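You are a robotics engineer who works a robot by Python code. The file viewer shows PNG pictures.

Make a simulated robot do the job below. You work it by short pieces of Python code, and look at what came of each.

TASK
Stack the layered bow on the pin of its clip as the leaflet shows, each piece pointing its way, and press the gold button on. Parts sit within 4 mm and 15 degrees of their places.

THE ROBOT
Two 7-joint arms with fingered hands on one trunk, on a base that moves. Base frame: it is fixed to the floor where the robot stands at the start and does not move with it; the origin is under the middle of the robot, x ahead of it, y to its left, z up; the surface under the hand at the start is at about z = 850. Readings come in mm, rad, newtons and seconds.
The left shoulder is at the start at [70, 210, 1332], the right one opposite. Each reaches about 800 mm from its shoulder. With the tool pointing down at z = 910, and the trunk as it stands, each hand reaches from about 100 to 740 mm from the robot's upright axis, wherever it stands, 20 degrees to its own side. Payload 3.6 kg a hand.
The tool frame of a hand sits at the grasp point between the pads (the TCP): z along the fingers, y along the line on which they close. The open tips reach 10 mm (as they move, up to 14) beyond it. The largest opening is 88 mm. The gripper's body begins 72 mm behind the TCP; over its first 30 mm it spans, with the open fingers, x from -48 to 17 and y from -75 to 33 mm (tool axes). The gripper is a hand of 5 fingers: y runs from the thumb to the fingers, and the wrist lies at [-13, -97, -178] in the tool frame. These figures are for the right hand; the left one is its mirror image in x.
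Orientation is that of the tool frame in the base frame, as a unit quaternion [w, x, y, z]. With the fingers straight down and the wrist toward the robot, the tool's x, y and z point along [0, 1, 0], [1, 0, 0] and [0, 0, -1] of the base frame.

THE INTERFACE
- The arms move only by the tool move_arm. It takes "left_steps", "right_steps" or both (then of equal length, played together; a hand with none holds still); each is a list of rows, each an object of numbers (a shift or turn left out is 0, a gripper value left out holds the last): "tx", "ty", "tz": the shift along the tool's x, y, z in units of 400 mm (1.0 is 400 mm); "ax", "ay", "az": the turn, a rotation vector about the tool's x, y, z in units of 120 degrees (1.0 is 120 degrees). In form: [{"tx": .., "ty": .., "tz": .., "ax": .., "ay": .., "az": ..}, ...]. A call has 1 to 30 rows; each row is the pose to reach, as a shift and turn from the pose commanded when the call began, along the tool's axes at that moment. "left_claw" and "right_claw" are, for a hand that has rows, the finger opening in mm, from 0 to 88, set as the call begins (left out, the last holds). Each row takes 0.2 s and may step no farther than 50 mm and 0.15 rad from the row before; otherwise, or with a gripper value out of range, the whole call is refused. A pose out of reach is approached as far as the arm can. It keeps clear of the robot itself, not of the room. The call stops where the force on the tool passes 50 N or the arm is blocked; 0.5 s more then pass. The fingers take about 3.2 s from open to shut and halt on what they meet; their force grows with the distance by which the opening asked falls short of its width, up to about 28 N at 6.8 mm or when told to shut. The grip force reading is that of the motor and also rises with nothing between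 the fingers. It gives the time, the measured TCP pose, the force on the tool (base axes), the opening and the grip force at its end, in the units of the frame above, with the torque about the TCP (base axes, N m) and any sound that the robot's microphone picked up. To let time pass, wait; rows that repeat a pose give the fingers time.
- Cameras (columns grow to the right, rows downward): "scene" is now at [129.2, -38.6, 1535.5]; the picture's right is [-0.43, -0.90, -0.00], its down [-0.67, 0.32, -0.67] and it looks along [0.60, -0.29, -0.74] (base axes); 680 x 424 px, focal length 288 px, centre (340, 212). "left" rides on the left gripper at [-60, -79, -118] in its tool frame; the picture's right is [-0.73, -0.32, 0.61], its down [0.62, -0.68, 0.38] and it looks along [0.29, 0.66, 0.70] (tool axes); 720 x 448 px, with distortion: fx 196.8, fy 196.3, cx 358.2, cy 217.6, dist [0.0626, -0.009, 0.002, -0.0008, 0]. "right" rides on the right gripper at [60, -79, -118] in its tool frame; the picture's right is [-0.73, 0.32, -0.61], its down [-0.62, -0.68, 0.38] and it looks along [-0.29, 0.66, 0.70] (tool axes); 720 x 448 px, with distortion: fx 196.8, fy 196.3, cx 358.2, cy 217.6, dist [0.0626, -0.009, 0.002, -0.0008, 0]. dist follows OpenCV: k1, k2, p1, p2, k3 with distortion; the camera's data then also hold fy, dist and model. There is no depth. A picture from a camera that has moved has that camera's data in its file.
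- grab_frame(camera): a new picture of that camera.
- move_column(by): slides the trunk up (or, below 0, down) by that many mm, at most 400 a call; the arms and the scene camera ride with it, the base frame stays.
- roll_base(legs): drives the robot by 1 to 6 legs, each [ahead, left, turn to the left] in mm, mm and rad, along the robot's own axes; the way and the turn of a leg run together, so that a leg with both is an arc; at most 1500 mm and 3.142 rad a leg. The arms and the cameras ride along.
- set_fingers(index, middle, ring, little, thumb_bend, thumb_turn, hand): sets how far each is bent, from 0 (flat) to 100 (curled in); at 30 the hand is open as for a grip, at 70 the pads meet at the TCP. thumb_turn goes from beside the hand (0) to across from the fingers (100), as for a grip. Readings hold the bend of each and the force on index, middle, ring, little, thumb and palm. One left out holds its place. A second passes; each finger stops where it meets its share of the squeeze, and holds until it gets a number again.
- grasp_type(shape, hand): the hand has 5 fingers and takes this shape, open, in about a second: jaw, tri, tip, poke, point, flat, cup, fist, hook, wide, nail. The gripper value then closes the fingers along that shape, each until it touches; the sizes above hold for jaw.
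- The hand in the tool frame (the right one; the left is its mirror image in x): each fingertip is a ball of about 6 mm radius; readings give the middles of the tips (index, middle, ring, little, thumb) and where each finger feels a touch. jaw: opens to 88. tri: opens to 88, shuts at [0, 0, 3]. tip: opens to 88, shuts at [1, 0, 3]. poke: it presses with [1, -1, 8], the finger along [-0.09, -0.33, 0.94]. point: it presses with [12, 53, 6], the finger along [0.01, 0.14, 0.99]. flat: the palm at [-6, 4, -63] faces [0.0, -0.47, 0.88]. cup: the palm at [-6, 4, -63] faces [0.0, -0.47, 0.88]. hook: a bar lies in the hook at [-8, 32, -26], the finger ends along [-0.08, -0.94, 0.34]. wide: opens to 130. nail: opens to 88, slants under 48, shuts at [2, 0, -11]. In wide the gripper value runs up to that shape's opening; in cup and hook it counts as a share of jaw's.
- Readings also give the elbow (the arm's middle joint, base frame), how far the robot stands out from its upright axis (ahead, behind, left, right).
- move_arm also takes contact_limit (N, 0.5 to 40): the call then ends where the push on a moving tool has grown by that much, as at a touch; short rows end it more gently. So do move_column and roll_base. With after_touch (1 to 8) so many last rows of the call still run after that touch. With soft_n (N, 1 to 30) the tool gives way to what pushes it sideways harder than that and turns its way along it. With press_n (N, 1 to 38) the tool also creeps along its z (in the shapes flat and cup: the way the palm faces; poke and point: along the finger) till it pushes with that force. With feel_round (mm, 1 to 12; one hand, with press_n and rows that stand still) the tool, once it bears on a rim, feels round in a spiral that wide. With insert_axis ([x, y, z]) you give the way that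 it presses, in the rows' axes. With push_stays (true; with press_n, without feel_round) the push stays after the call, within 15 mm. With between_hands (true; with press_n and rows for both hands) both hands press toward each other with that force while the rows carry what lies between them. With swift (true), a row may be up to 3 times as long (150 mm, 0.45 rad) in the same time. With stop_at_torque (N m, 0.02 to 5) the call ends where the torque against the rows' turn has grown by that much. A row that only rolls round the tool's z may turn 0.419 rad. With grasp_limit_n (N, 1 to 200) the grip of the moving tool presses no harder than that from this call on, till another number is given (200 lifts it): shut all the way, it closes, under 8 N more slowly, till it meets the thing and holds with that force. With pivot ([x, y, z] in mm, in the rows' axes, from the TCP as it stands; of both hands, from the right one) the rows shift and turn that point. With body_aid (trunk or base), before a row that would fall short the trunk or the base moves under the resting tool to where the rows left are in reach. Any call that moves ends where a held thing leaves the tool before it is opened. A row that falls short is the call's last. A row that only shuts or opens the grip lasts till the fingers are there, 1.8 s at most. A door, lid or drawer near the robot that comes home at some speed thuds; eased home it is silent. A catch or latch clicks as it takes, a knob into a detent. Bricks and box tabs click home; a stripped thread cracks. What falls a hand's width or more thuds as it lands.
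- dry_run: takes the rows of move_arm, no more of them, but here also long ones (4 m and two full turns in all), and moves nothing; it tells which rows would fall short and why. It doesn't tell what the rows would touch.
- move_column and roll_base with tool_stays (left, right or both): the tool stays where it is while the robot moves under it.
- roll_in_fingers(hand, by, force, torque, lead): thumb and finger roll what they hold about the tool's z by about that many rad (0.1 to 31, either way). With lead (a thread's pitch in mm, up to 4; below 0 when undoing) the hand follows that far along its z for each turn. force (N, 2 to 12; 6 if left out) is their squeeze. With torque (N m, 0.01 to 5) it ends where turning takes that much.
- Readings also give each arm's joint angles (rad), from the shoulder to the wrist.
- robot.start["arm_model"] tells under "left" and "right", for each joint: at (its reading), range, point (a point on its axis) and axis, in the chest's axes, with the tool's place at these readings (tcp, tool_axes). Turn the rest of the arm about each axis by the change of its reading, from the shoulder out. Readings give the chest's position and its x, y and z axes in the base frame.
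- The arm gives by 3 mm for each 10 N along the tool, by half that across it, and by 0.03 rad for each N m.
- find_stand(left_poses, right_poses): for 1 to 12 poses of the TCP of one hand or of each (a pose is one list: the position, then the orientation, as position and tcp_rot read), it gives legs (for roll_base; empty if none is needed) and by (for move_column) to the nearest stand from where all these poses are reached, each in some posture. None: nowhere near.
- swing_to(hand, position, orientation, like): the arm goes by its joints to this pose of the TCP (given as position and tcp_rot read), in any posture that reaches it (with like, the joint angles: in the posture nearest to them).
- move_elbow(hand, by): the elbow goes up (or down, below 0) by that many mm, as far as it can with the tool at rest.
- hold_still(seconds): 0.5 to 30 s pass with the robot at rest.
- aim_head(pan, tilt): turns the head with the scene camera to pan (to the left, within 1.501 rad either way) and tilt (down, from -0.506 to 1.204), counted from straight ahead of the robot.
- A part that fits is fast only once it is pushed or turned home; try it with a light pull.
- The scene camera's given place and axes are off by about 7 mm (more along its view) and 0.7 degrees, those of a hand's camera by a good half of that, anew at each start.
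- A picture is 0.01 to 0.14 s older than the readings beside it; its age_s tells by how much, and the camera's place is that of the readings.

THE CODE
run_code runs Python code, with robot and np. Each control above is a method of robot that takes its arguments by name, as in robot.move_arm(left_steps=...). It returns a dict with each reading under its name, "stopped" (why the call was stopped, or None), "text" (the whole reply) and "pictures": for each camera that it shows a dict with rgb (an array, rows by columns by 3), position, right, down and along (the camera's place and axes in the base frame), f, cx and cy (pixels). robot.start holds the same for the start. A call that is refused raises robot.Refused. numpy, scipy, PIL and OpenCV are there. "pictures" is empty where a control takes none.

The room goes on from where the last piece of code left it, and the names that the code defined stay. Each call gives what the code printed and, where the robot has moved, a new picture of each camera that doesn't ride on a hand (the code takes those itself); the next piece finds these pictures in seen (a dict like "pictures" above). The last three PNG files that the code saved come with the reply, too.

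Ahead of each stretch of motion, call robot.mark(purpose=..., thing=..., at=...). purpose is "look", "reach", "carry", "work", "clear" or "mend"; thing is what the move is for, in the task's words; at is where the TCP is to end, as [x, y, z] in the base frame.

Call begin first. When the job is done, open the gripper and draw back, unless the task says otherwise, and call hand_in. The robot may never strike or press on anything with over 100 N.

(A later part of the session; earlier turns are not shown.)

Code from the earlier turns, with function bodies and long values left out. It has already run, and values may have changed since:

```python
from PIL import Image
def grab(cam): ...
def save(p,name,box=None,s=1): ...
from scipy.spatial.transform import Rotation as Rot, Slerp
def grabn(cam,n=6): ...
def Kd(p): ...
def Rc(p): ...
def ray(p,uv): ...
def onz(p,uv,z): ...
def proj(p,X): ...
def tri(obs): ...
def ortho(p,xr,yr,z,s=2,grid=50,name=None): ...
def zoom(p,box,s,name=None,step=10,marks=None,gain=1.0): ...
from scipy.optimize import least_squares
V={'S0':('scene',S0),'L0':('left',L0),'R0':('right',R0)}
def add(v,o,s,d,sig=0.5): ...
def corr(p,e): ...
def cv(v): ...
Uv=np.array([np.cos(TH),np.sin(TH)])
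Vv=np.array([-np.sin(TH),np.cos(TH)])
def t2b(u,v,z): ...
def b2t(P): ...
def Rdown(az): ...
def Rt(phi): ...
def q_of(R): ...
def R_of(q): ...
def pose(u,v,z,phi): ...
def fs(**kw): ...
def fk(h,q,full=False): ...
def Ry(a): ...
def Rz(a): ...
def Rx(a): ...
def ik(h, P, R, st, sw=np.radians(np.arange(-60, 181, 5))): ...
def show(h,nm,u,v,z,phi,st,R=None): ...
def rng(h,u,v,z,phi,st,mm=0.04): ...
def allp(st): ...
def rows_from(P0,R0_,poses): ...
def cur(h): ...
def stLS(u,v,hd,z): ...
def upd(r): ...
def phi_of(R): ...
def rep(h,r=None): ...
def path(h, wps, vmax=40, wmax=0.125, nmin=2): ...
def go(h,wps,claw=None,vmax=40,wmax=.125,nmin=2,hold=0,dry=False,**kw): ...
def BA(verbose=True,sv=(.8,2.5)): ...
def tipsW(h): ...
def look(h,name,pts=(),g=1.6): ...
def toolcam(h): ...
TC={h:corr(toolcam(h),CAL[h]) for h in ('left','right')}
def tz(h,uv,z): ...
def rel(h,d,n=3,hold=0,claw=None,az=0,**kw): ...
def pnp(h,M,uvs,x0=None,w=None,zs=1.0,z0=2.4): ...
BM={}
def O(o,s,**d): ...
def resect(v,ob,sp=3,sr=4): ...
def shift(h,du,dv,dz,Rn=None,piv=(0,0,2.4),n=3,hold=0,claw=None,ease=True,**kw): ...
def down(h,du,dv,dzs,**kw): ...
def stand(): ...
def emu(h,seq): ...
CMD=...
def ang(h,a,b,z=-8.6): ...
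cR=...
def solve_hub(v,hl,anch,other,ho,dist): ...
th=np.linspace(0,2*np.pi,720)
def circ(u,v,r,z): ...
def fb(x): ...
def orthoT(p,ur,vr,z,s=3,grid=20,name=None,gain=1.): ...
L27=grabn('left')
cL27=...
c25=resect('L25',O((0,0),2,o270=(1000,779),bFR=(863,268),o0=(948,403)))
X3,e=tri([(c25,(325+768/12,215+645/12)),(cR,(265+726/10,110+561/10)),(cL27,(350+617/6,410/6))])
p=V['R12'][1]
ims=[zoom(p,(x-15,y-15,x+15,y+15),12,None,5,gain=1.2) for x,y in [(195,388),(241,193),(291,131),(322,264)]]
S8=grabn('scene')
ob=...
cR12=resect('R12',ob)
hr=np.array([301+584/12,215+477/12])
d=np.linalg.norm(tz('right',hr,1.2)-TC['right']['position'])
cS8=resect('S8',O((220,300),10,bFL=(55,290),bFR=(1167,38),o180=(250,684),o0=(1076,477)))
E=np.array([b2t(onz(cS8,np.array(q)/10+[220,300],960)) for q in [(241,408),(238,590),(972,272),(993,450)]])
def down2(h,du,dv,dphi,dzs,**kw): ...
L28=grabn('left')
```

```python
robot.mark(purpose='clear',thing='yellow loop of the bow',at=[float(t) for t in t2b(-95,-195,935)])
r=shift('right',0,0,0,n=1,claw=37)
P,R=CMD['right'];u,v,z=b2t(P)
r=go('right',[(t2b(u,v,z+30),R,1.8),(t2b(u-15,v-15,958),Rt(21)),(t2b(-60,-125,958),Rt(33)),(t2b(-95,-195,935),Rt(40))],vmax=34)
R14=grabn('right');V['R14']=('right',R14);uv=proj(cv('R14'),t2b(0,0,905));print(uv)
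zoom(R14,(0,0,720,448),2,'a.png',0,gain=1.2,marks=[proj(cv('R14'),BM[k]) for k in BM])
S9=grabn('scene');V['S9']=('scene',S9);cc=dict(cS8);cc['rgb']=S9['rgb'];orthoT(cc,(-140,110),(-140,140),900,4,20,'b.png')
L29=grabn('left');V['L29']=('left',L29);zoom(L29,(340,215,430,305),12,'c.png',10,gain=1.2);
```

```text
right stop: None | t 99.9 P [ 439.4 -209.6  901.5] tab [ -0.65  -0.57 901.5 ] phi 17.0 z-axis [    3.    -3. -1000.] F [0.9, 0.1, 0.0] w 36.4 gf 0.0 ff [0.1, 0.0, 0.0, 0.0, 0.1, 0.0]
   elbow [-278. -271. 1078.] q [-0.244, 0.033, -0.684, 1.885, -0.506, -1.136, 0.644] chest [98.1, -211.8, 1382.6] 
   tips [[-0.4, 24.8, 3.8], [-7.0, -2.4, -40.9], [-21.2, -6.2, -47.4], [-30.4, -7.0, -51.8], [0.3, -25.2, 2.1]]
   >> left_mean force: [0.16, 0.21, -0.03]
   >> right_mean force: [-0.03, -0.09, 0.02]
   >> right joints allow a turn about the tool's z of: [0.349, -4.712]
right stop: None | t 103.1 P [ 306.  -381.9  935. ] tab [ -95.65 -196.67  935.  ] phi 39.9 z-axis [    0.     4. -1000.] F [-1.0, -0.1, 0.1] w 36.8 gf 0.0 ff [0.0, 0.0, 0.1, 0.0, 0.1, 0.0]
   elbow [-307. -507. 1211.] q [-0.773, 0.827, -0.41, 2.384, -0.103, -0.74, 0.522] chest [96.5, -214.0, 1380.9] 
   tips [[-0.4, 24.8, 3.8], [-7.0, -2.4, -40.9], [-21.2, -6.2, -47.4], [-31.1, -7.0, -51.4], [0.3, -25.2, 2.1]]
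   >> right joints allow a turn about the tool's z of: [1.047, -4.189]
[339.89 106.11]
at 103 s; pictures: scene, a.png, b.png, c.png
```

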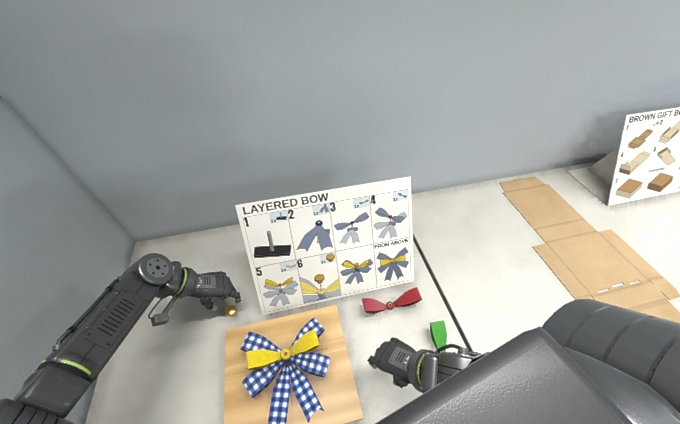

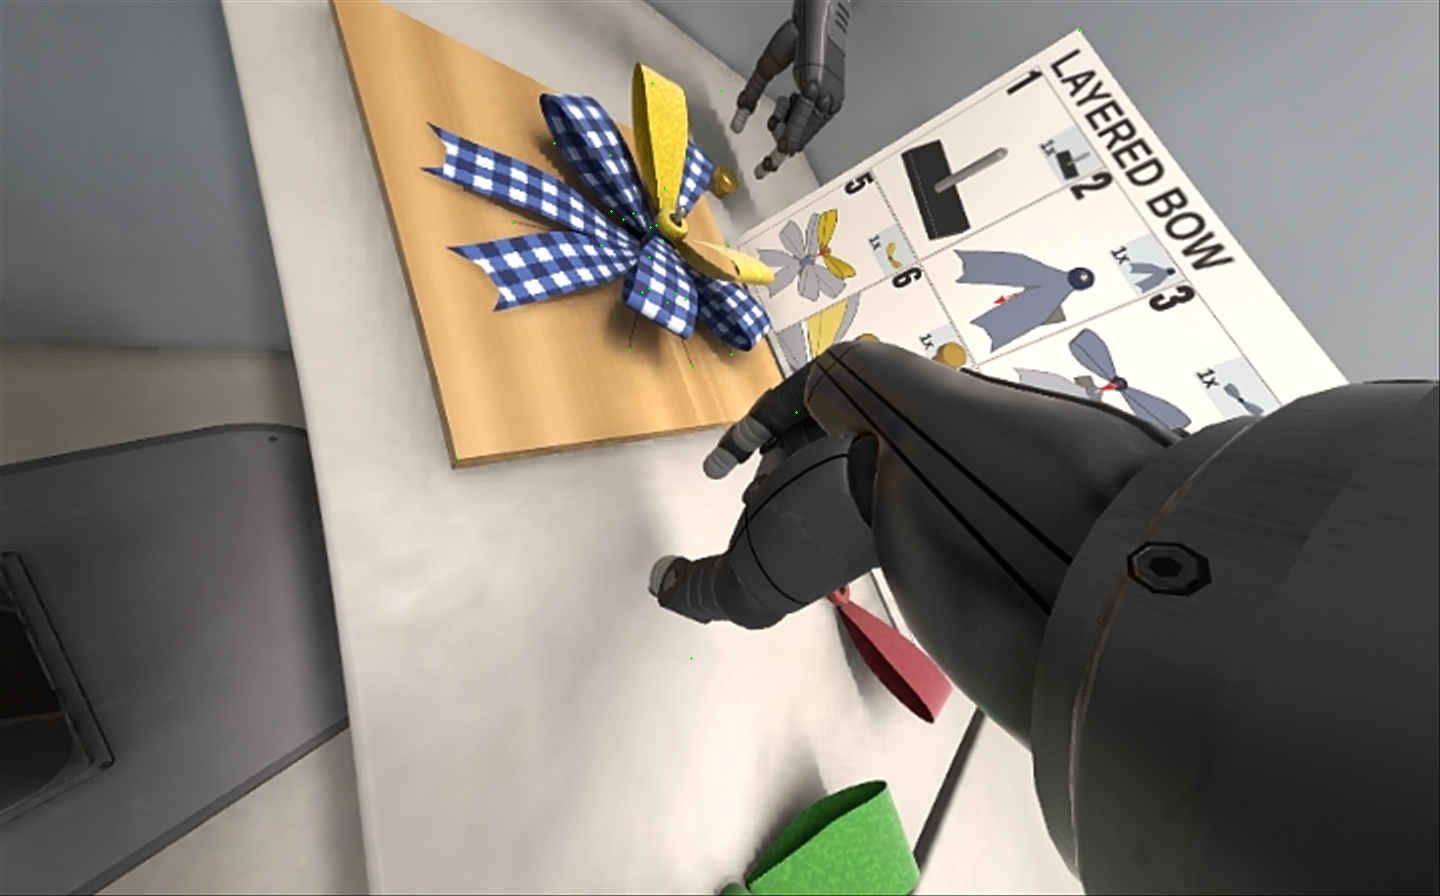

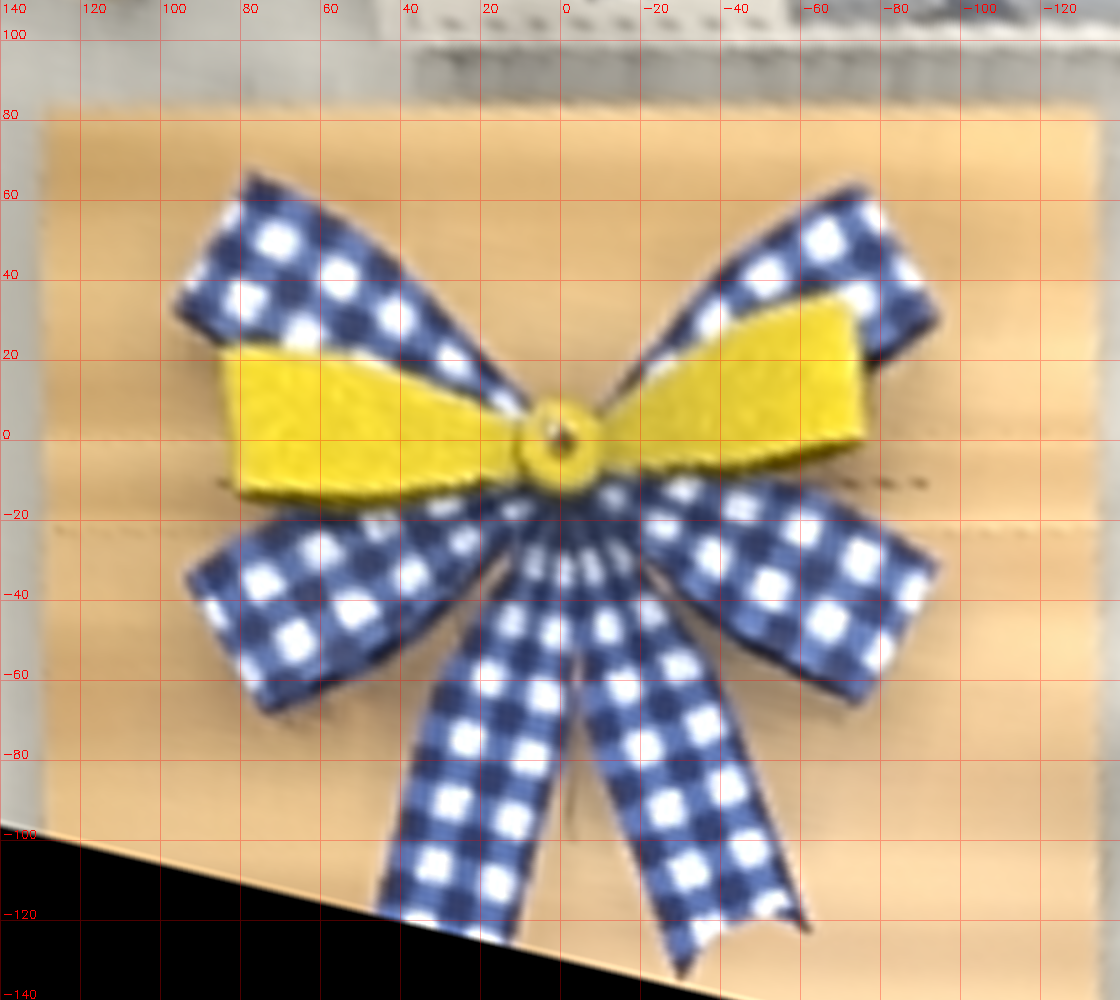

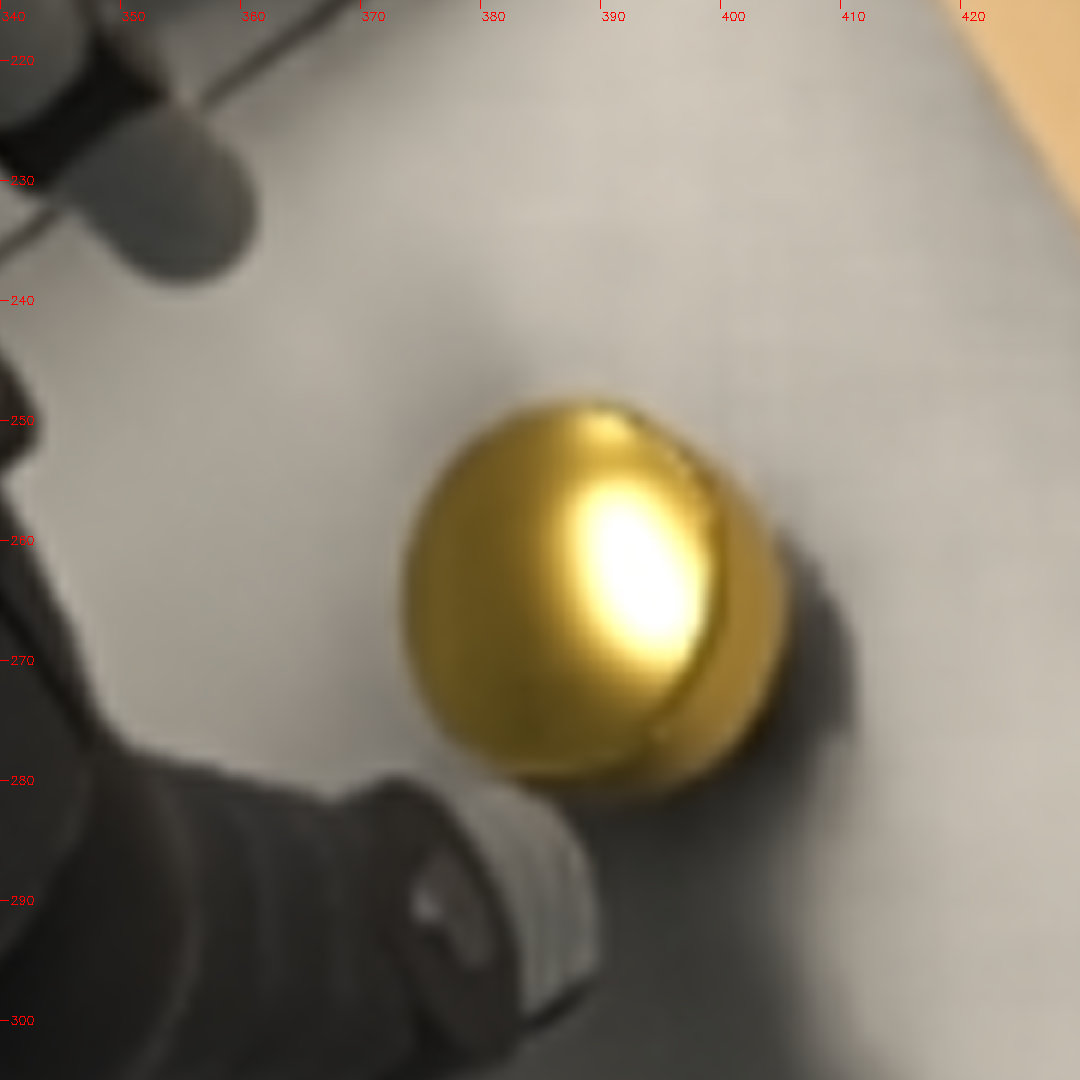

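```python
def fitbtn(cam,top,bot,o,s,x0,r=None,tilt=False,hgt=None,stem=None):
    def f(x):
        e=[];R=Rot.from_rotvec([x[5],x[6],0]).as_matrix()
        for ps,dz,rr in ((top,0,x[3]),(bot,x[4],x[3]),(stem or [],x[4]+11.8,7.7)):
            q=proj(cam,np.c_[rr*np.cos(th),rr*np.sin(th),np.full(len(th),dz)]@R.T+x[:3])
            for p in ps:
                p=np.array(o)+np.array(p)/s;i=np.argmin(np.linalg.norm(q[:-1]-p,axis=1));t=q[i+1]-q[i];t/=np.linalg.norm(t);d=p-q[i];e.append((t[0]*d[1]-t[1]*d[0])/.3)
        return np.r_[e,(x[3]-r)/.01 if r else (x[2]-x0[2])/.01,x[5:]/(.3 if tilt else .001),(x[4]-hgt)/.05 if hgt else 0]
    s_=least_squares(f,np.r_[x0,13.6,9,0,0]);print(s_.x[:5],np.degrees(s_.x[5:]),'rms',np.sqrt(np.mean(s_.fun**2)).round(2));return s_.x
top=[(403,590),(440,475),(520,410),(590,398),(660,425),(718,520),(716,610),(685,690),(610,765),(540,779),(460,750),(415,670)];bot=[(787,590),(765,690),(700,775),(620,803),(760,510)]
fitbtn(TC['left'],top,bot,(340,215),12,[0,0,35]);fitbtn(TC['left'],top,bot,(340,215),12,[0,0,35],r=13.56);fitbtn(TC['left'],top,bot,(340,215),12,[0,0,35],r=14)
print(b2t(onz(cL27,(340+562/12,215+588/12),871.3)),b2t(cL27['position']))
zoom(R14,(250,40,420,200),7,'a.png',10,gain=1.3);
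```

```text
[-1.64  2.63 35.   13.75  9.76] [ 0.01 -0.01] rms 0.84
[-2.44  1.53 32.9  13.56  9.63] [ 0.01 -0.01] rms 0.84
[-0.58  4.07 37.77 14.    9.94] [ 0.01 -0.01] rms 0.84
[144.09 126.89 871.3 ] [  78.8   199.36 1022.94]
at 103 s; pictures: a.png
```

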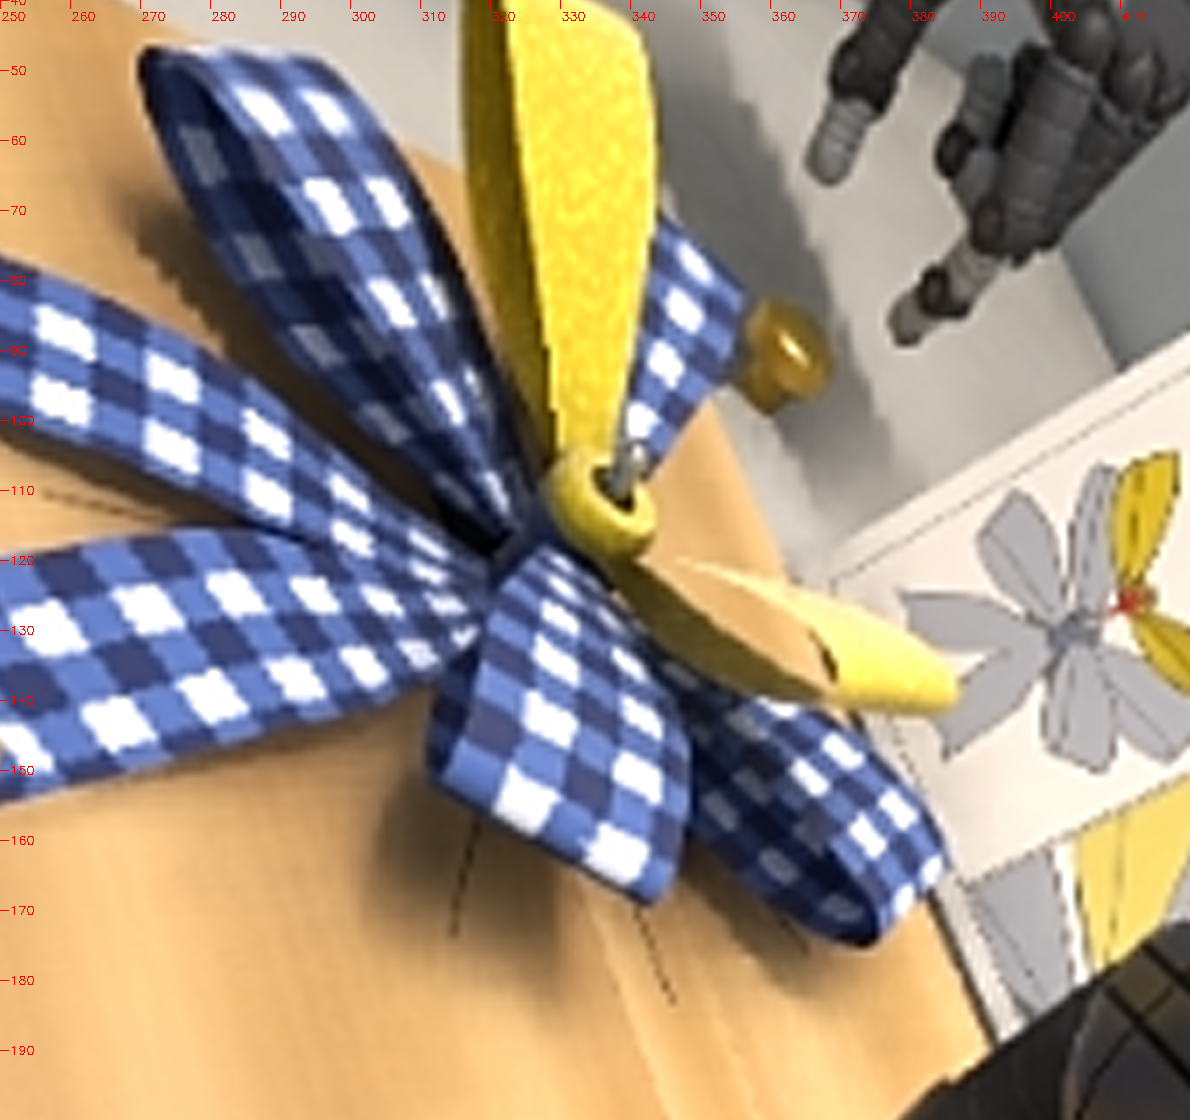

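```python
cR14=resect('R14',{**O((250,40),7,o330=(452,938),o0=(676,1004),o30=(808,950),o270=(42,493)),**O((0,0),2,bNR=(457,459))})
robot.mark(purpose='reach',thing='gold button',at=[float(t) for t in t2b(144.5,126.5,870)])
r=rel('left',[-1.6,2.8,36],n=5)
c=look('left','L30',g=1.2)
```

```text
R14 shift [-0.44  0.09  1.26 -1.81 -0.07  1.51] res {'o330': (-0.1, 0.3), 'o0': (-0.3, -0.3), 'o30': (0.5, 0.4), 'o270': (-0.1, -0.1), 'bNR': (0.1, -0.1)}
left stop: None | t 104.8 P [ 605.7 -118.9  869.4] tab [143.38 122.47 869.4 ] phi -84.9 z-axis [   -2.     2. -1000.] F [0.2, 0.6, -0.8] w 40.3 gf 0.0 ff [0.1, 0.1, 0.1, 0.1, 0.0, 0.0]
   elbow [-117.  253. 1171.] q [0.747, 0.291, -1.018, 0.801, 1.532, -1.098, -1.569] chest [96.5, -214.1, 1380.9] 
   tips [[0.1, 26.8, 2.8], [7.1, -3.1, -40.2], [20.9, -6.3, -46.4], [31.3, -7.0, -52.5], [0.1, -27.1, 3.2]]
   >> left joints allow a turn about the tool's z of: [0.349, -2.618]
at 105 s; pictures: scene, a.png, b.png
```

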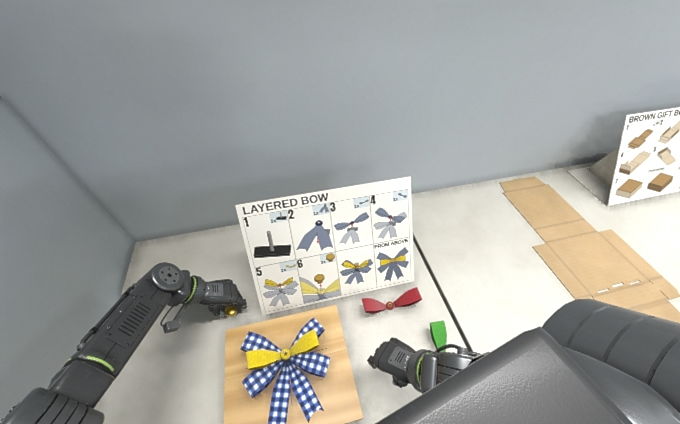

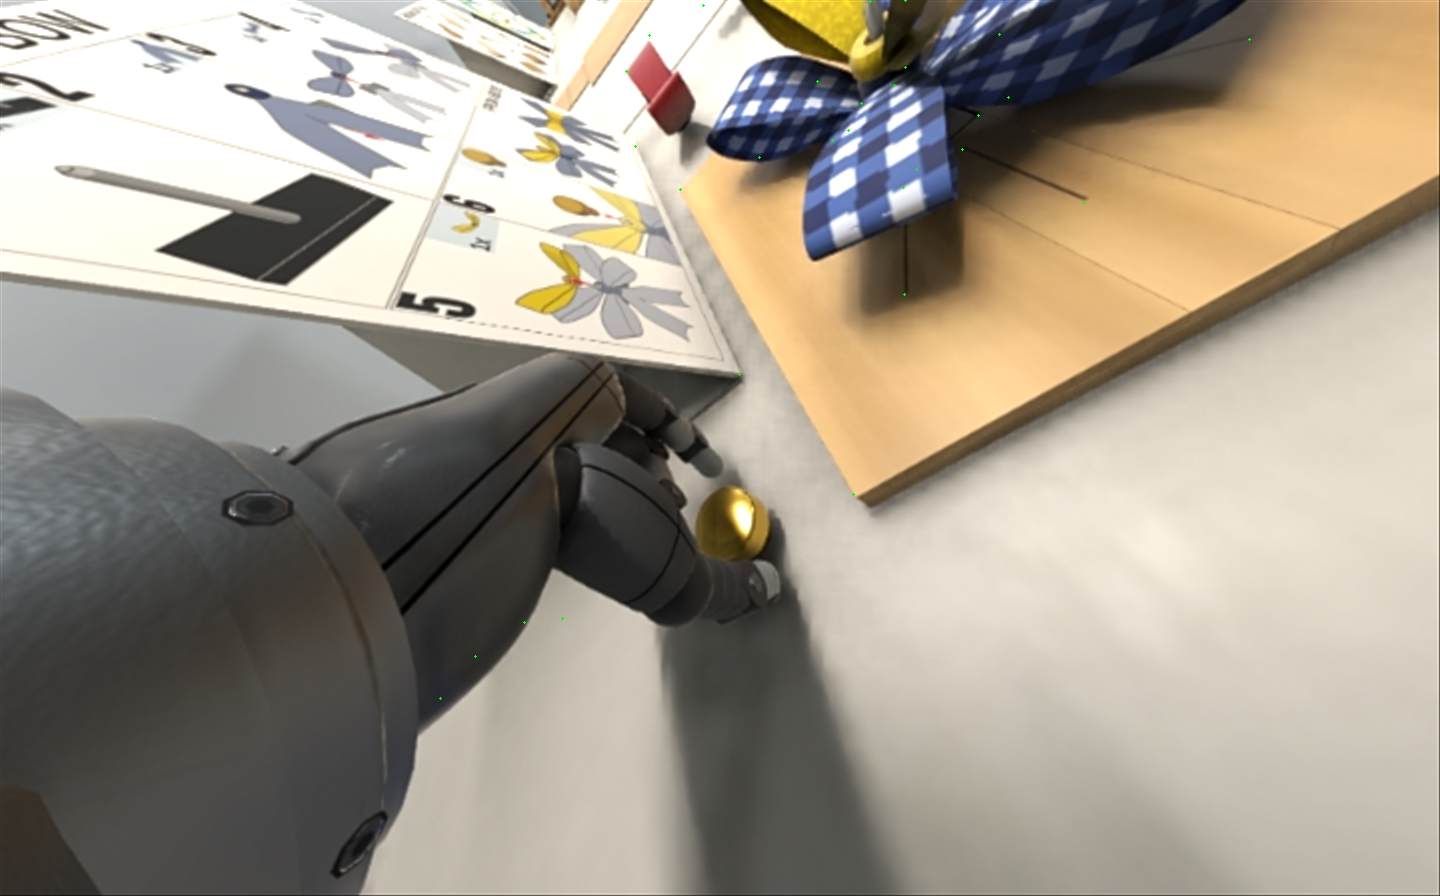

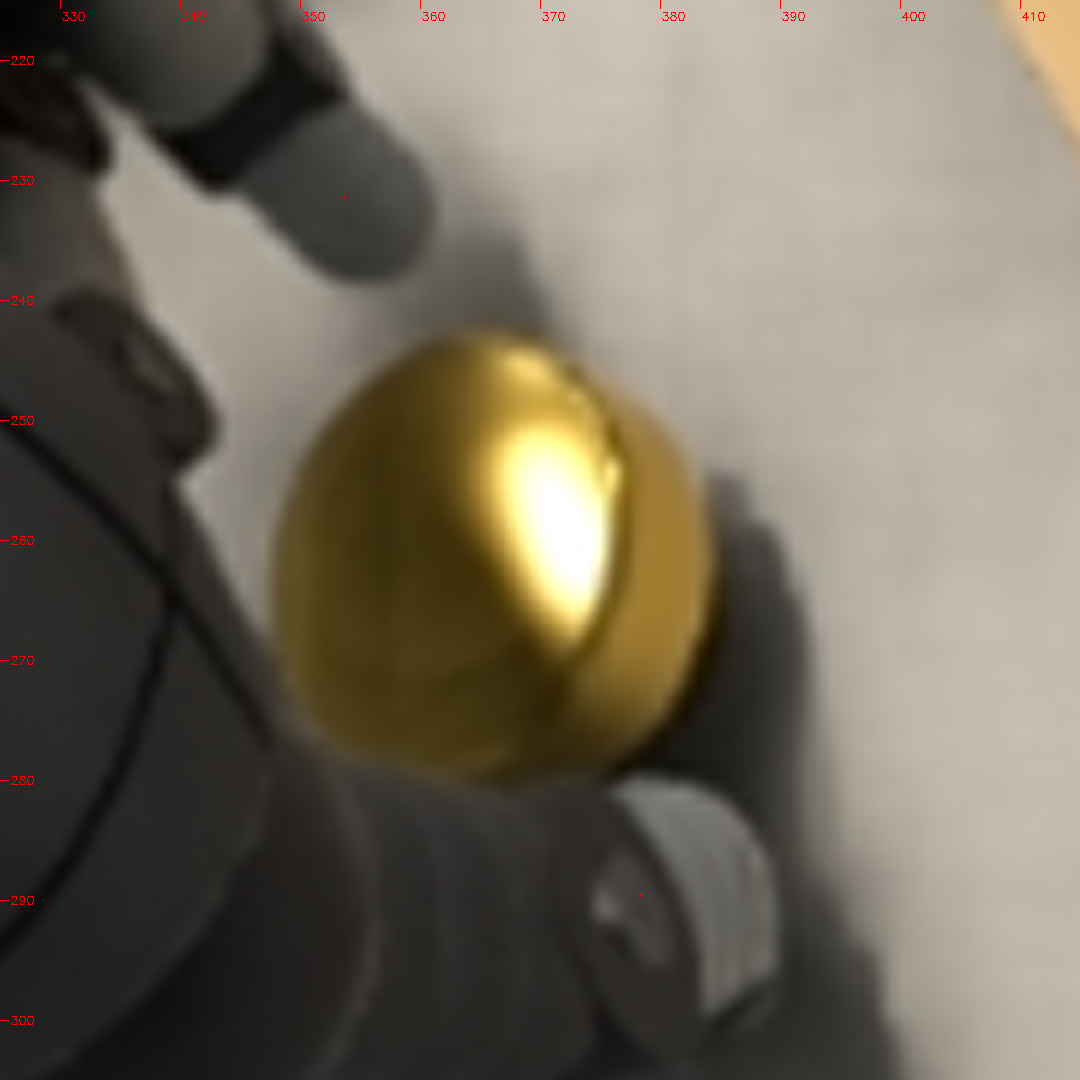

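```python
top=[(270,590),(295,470),(360,385),(480,328),(560,355),(622,460),(620,570),(580,665),(500,745),(330,745),(285,680)];bot=[(660,420),(708,510),(712,600),(680,695),(620,768)]
fitbtn(TC['left'],top,bot,(325,215),12,[0,0,-1.6]);fitbtn(TC['left'],top,bot,(325,215),12,[0,0,-1],r=13.75)
c30=resect('L30',O((0,0),2,o150=(906,294),o180=(1086,199),i180=(965,147),bFL=(856,493),bFR=(682,187)))
print(b2t(c30['position']),TC['left']['position'])
R15=grabn('right');zoom(R15,(335,65,385,115),18,'a.png',10,gain=1.5);
```

```text
[ 0.82 -2.65 -1.6  13.69 10.3 ] [0.01 0.  ] rms 0.65
[ 1.09 -2.33 -1.1  13.75 10.35] [0.01 0.  ] rms 0.65
L30 shift [-0.62  0.26 -0.34 -5.6  -1.08  0.4 ] res {'o150': (0.5, -0.8), 'o180': (0.1, 0.4), 'i180': (-0.2, -0.1), 'bFL': (-0.3, 0.0), 'bFR': (-0.2, 0.4)}
[ 77.45 194.71 987.58] [ -59.79  -76.74 -117.66]
at 105 s; pictures: a.png
```

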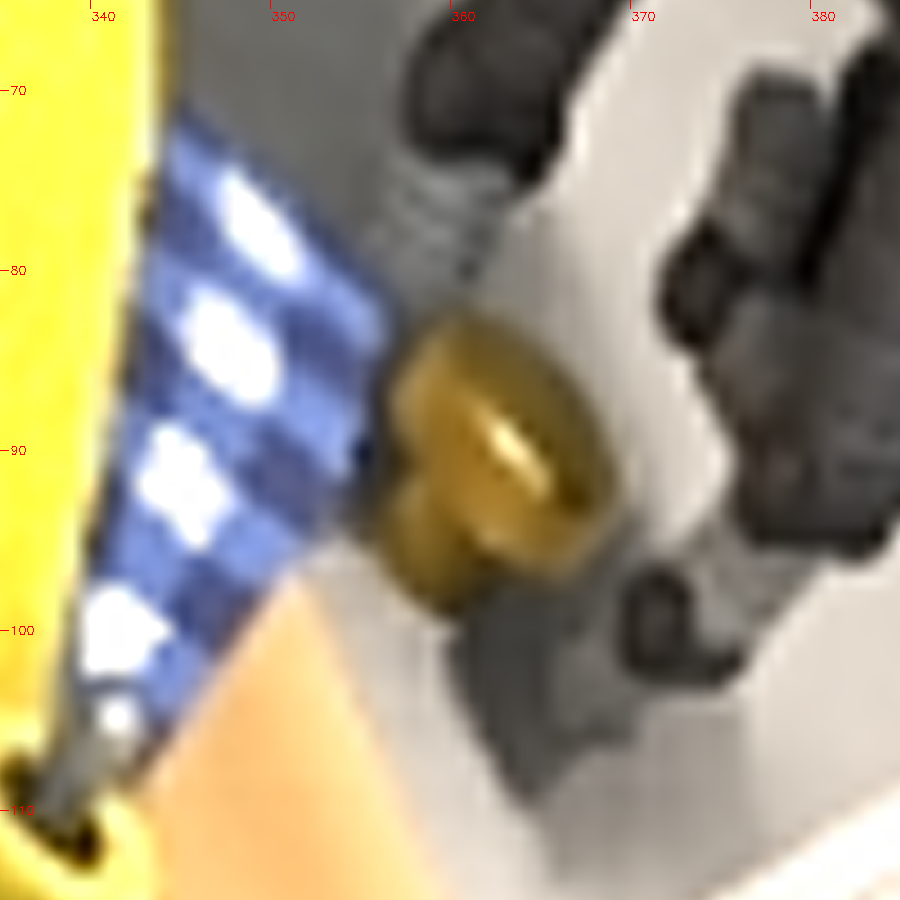

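```python
r=rel('left',[.8,-1.9,0],n=1,hold=6,claw=0,grasp_limit_n=12)
ok=r['left_finger forces'][0]>3 and r['left_finger forces'][4]>3 and r['left_gripper_width']>19
if ok:
    robot.mark(purpose='carry',thing='gold button',at=[float(t) for t in t2b(0,0,925)])
    P,R=CMD['left'];u,v,z=b2t(P)
    r=go('left',[(t2b(u,v,z+16),R,3),(t2b(u-15,v-5,935),Rt(-79))],vmax=30)
c=look('left','L31',g=1.2)
R15=grabn('right');uv=proj(cR14,cur('left')[0]).round();zoom(R15,(uv[0]-30,uv[1]-25,uv[0]+30,uv[1]+25),16,'c.png',10,gain=1.5);
```

```text
left stop: None | t 106.6 P [ 607.2 -116.6  870.1] tab [144.37 125.03 870.1 ] phi -85.0 z-axis [   -2.     2. -1000.] F [0.4, 0.6, 0.6] w 23.2 gf 11.8 ff [11.0, 0.0, 0.1, 0.1, 10.9, 0.0]
   elbow [-118.  253. 1173.] q [0.749, 0.291, -1.016, 0.794, 1.534, -1.101, -1.574] chest [96.5, -214.0, 1380.9] 
   tips [[0.4, 18.1, 3.2], [7.4, -2.6, -47.3], [21.1, -5.5, -51.7], [30.9, -6.1, -57.3], [-0.3, -17.4, 2.2]]
   >> left_mean force: [0.09, 0.0, 0.18]
   >> left_touch: [[-1.5, 14.6, 3.6], -, -, -, [-0.1, -13.3, 2.0]]
   >> right_mean force: [-0.27, -0.17, 0.05]
   >> left joints allow a turn about the tool's z of: [0.349, -2.618]
left stop: None | t 108.5 P [ 590.8 -118.2  935.1] tab [128.65 120.09 935.1 ] phi -79.0 z-axis [    0.    -0. -1000.] F [-0.9, -0.3, -0.8] w 23.2 gf 12.5 ff [11.0, 0.1, 0.1, 0.0, 10.9, 0.0]
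   elbow [-146.  310. 1182.] q [0.73, 0.504, -1.051, 1.267, 1.475, -1.07, -1.171] chest [96.5, -213.9, 1381.2] 
   tips [[0.4, 18.1, 3.2], [6.9, -1.8, -49.2], [20.6, -4.8, -54.1], [31.1, -5.7, -58.3], [-0.3, -17.4, 2.2]]
   >> left_touch: [[-1.6, 15.3, 3.7], -, -, -, [-0.4, -13.4, 2.1]]
   >> left joints allow a turn about the tool's z of: [0.873, -1.92]
at 108 s; pictures: scene, a.png, b.png, c.png
```

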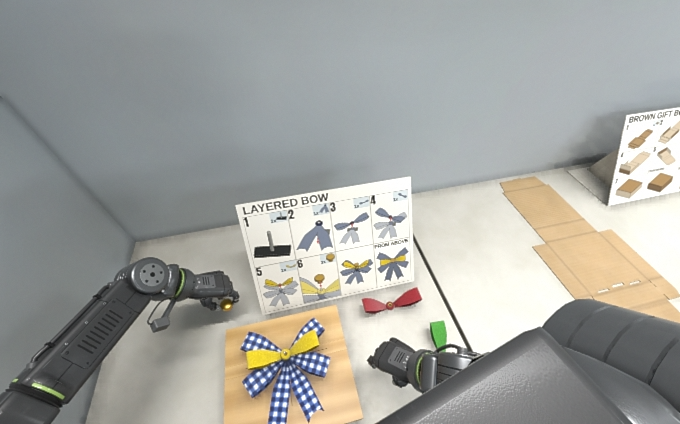

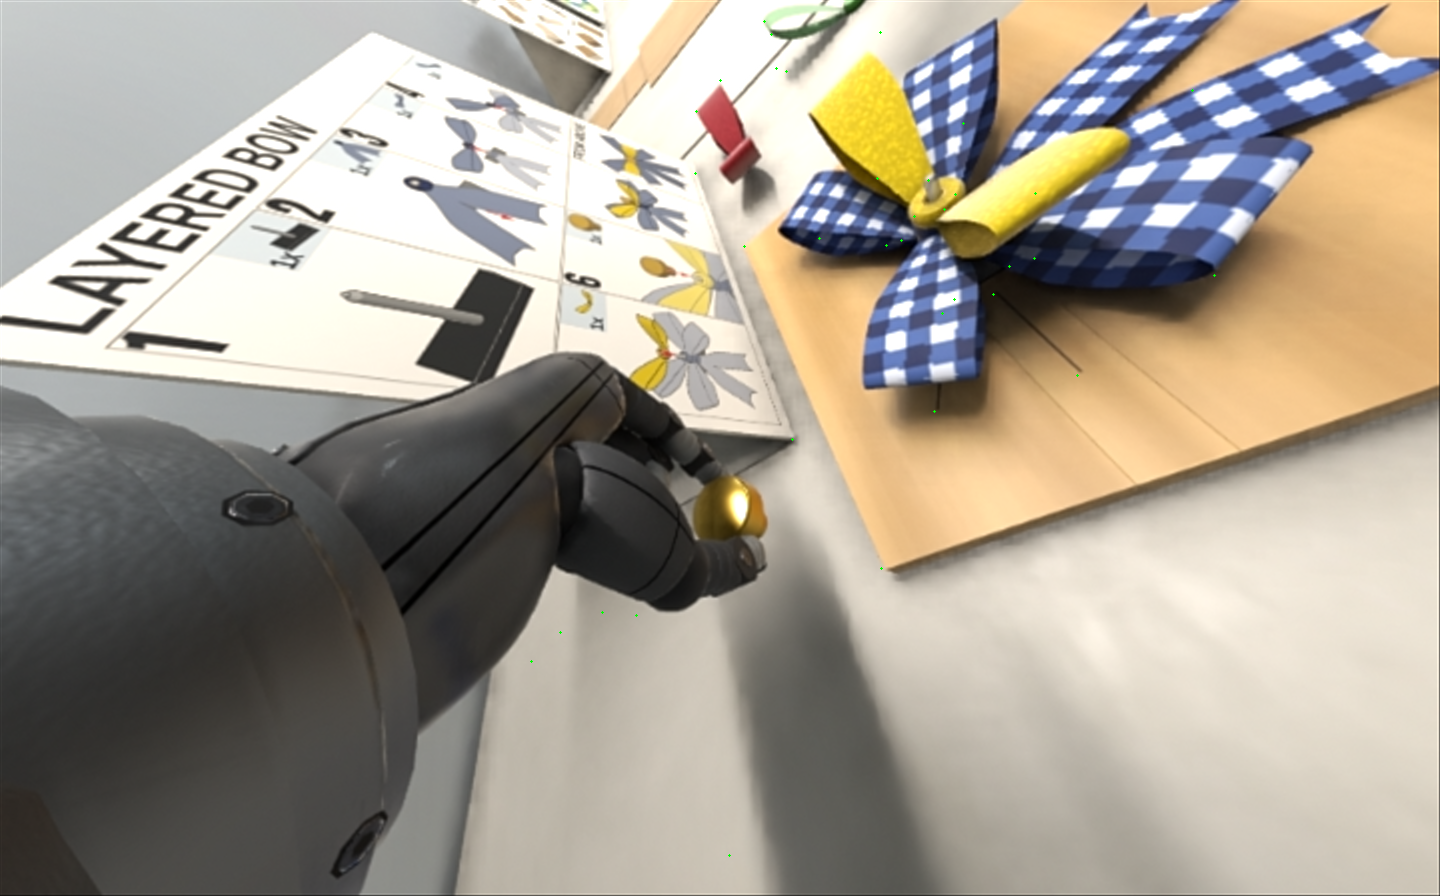

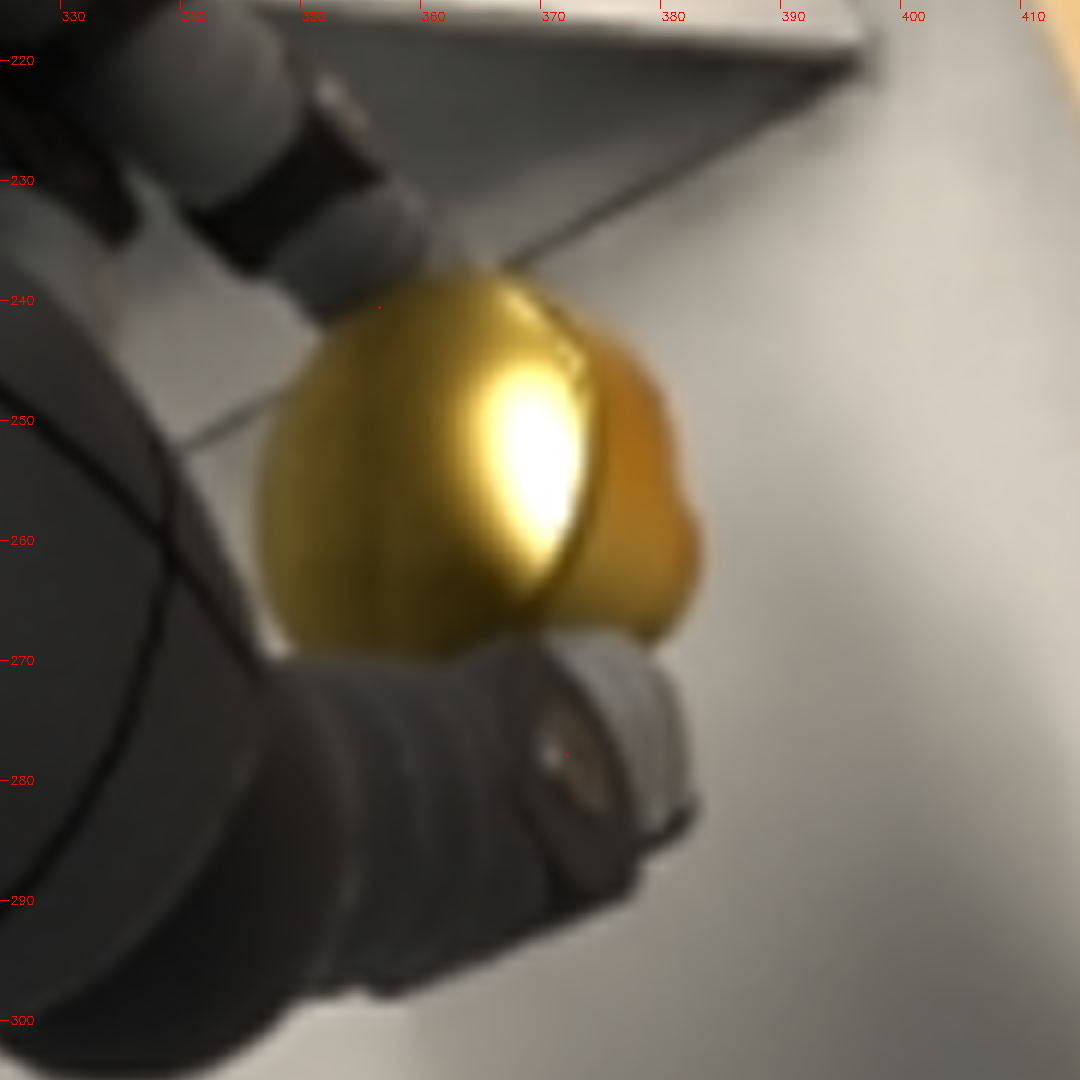

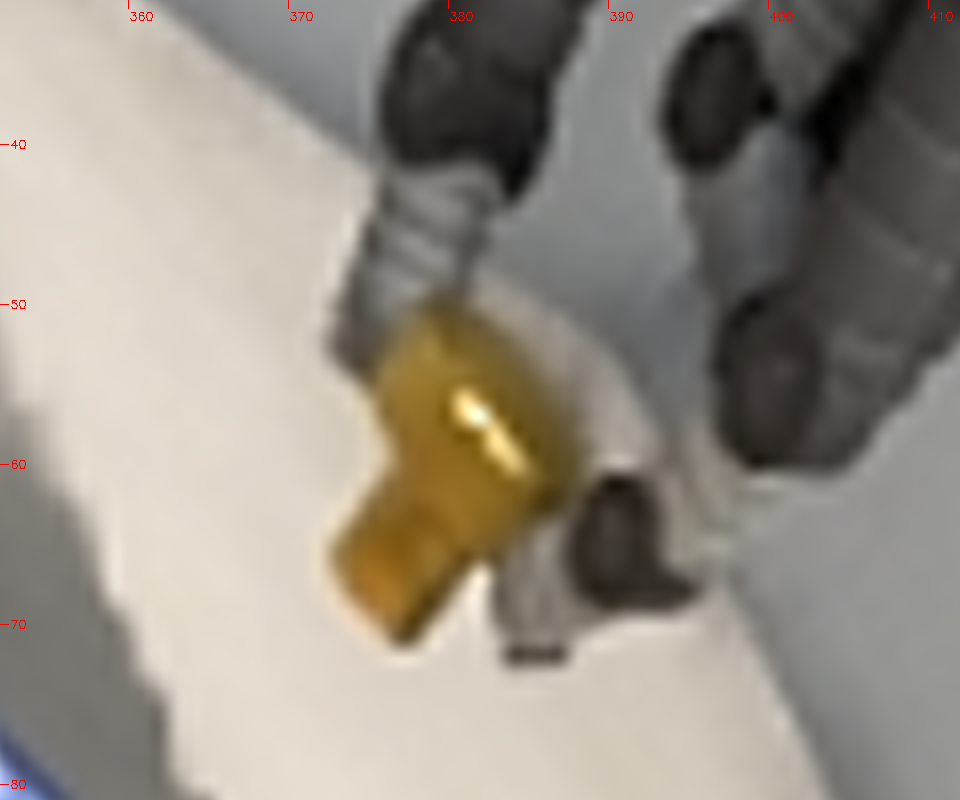

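```python
top=[(253,520),(275,410),(330,330),(400,280),(480,265),(560,310),(598,400),(592,510),(555,595),(290,650),(262,590)];bot=[(610,335),(660,385),(680,460)];stem=[(700,540),(697,595),(665,638)]
xb=fitbtn(TC['left'],top,bot,(325,215),12,[0,0,-1.4],tilt=True,hgt=10,stem=stem)
xb2=fitbtn(TC['left'],top,bot,(325,215),12,[0,0,-1.4],tilt=True,hgt=10,r=13.72)
Rb_=Rot.from_rotvec([xb[5],xb[6],0]).as_matrix();mouth=xb[:3]+Rb_@[0,0,21.6];print(mouth)
Rg=Rt(-22);Pg=t2b(0,0,916)-Rg@mouth;print(b2t(Pg))
if np.degrees(np.hypot(*xb[5:]))<12:
    CMD['left']=(cur('left')[0]*.5+CMD['left'][0]*.5,CMD['left'][1])
    r=go('left',[(t2b(75,60,962),Rt(-55)),(t2b(12,5,955),Rt(-27)),(Pg,Rg,1.5)],vmax=32)
    c=look('left','L32',[t2b(0,0,910)],g=1.2)
    R16=grabn('right');zoom(R16,(315,70,375,125),16,'c.png',10,gain=1.5,marks=[proj(cR14,t2b(0,0,z)) for z in (898,910,920,930,940)]);
```

```text
[ 0.39  2.48 -1.4  13.81 10.  ] [1.06 0.65] rms 0.59
[ 0.34  2.53 -1.43 13.72  9.99] [0.38 1.28] rms 0.51
[ 0.64  2.08 20.19]
[ -2.17   0.19 936.19]
left stop: None | t 111.9 P [ 438.1 -206.3  935.5] tab [ -2.6    2.39 935.5 ] phi -22.2 z-axis [   -5.     2. -1000.] F [0.1, 0.7, -0.1] w 23.2 gf 11.4 ff [11.0, 0.0, 0.0, 0.1, 11.0, 0.0]
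   elbow [-281.  271. 1103.] q [0.162, 0.464, -1.031, 2.033, 0.058, -1.138, 0.555] chest [95.6, -213.8, 1381.8] 
   tips [[0.4, 18.1, 3.2], [6.9, -1.8, -49.2], [20.6, -4.8, -54.1], [31.1, -5.7, -58.3], [-0.3, -17.4, 2.2]]
   >> left_touch: [[-1.5, 14.6, 2.1], -, -, -, [-0.8, -13.0, 2.6]]
   >> left joints allow a turn about the tool's z of: [4.189, -0.873]
at 112 s; pictures: scene, a.png, b.png, c.png
```

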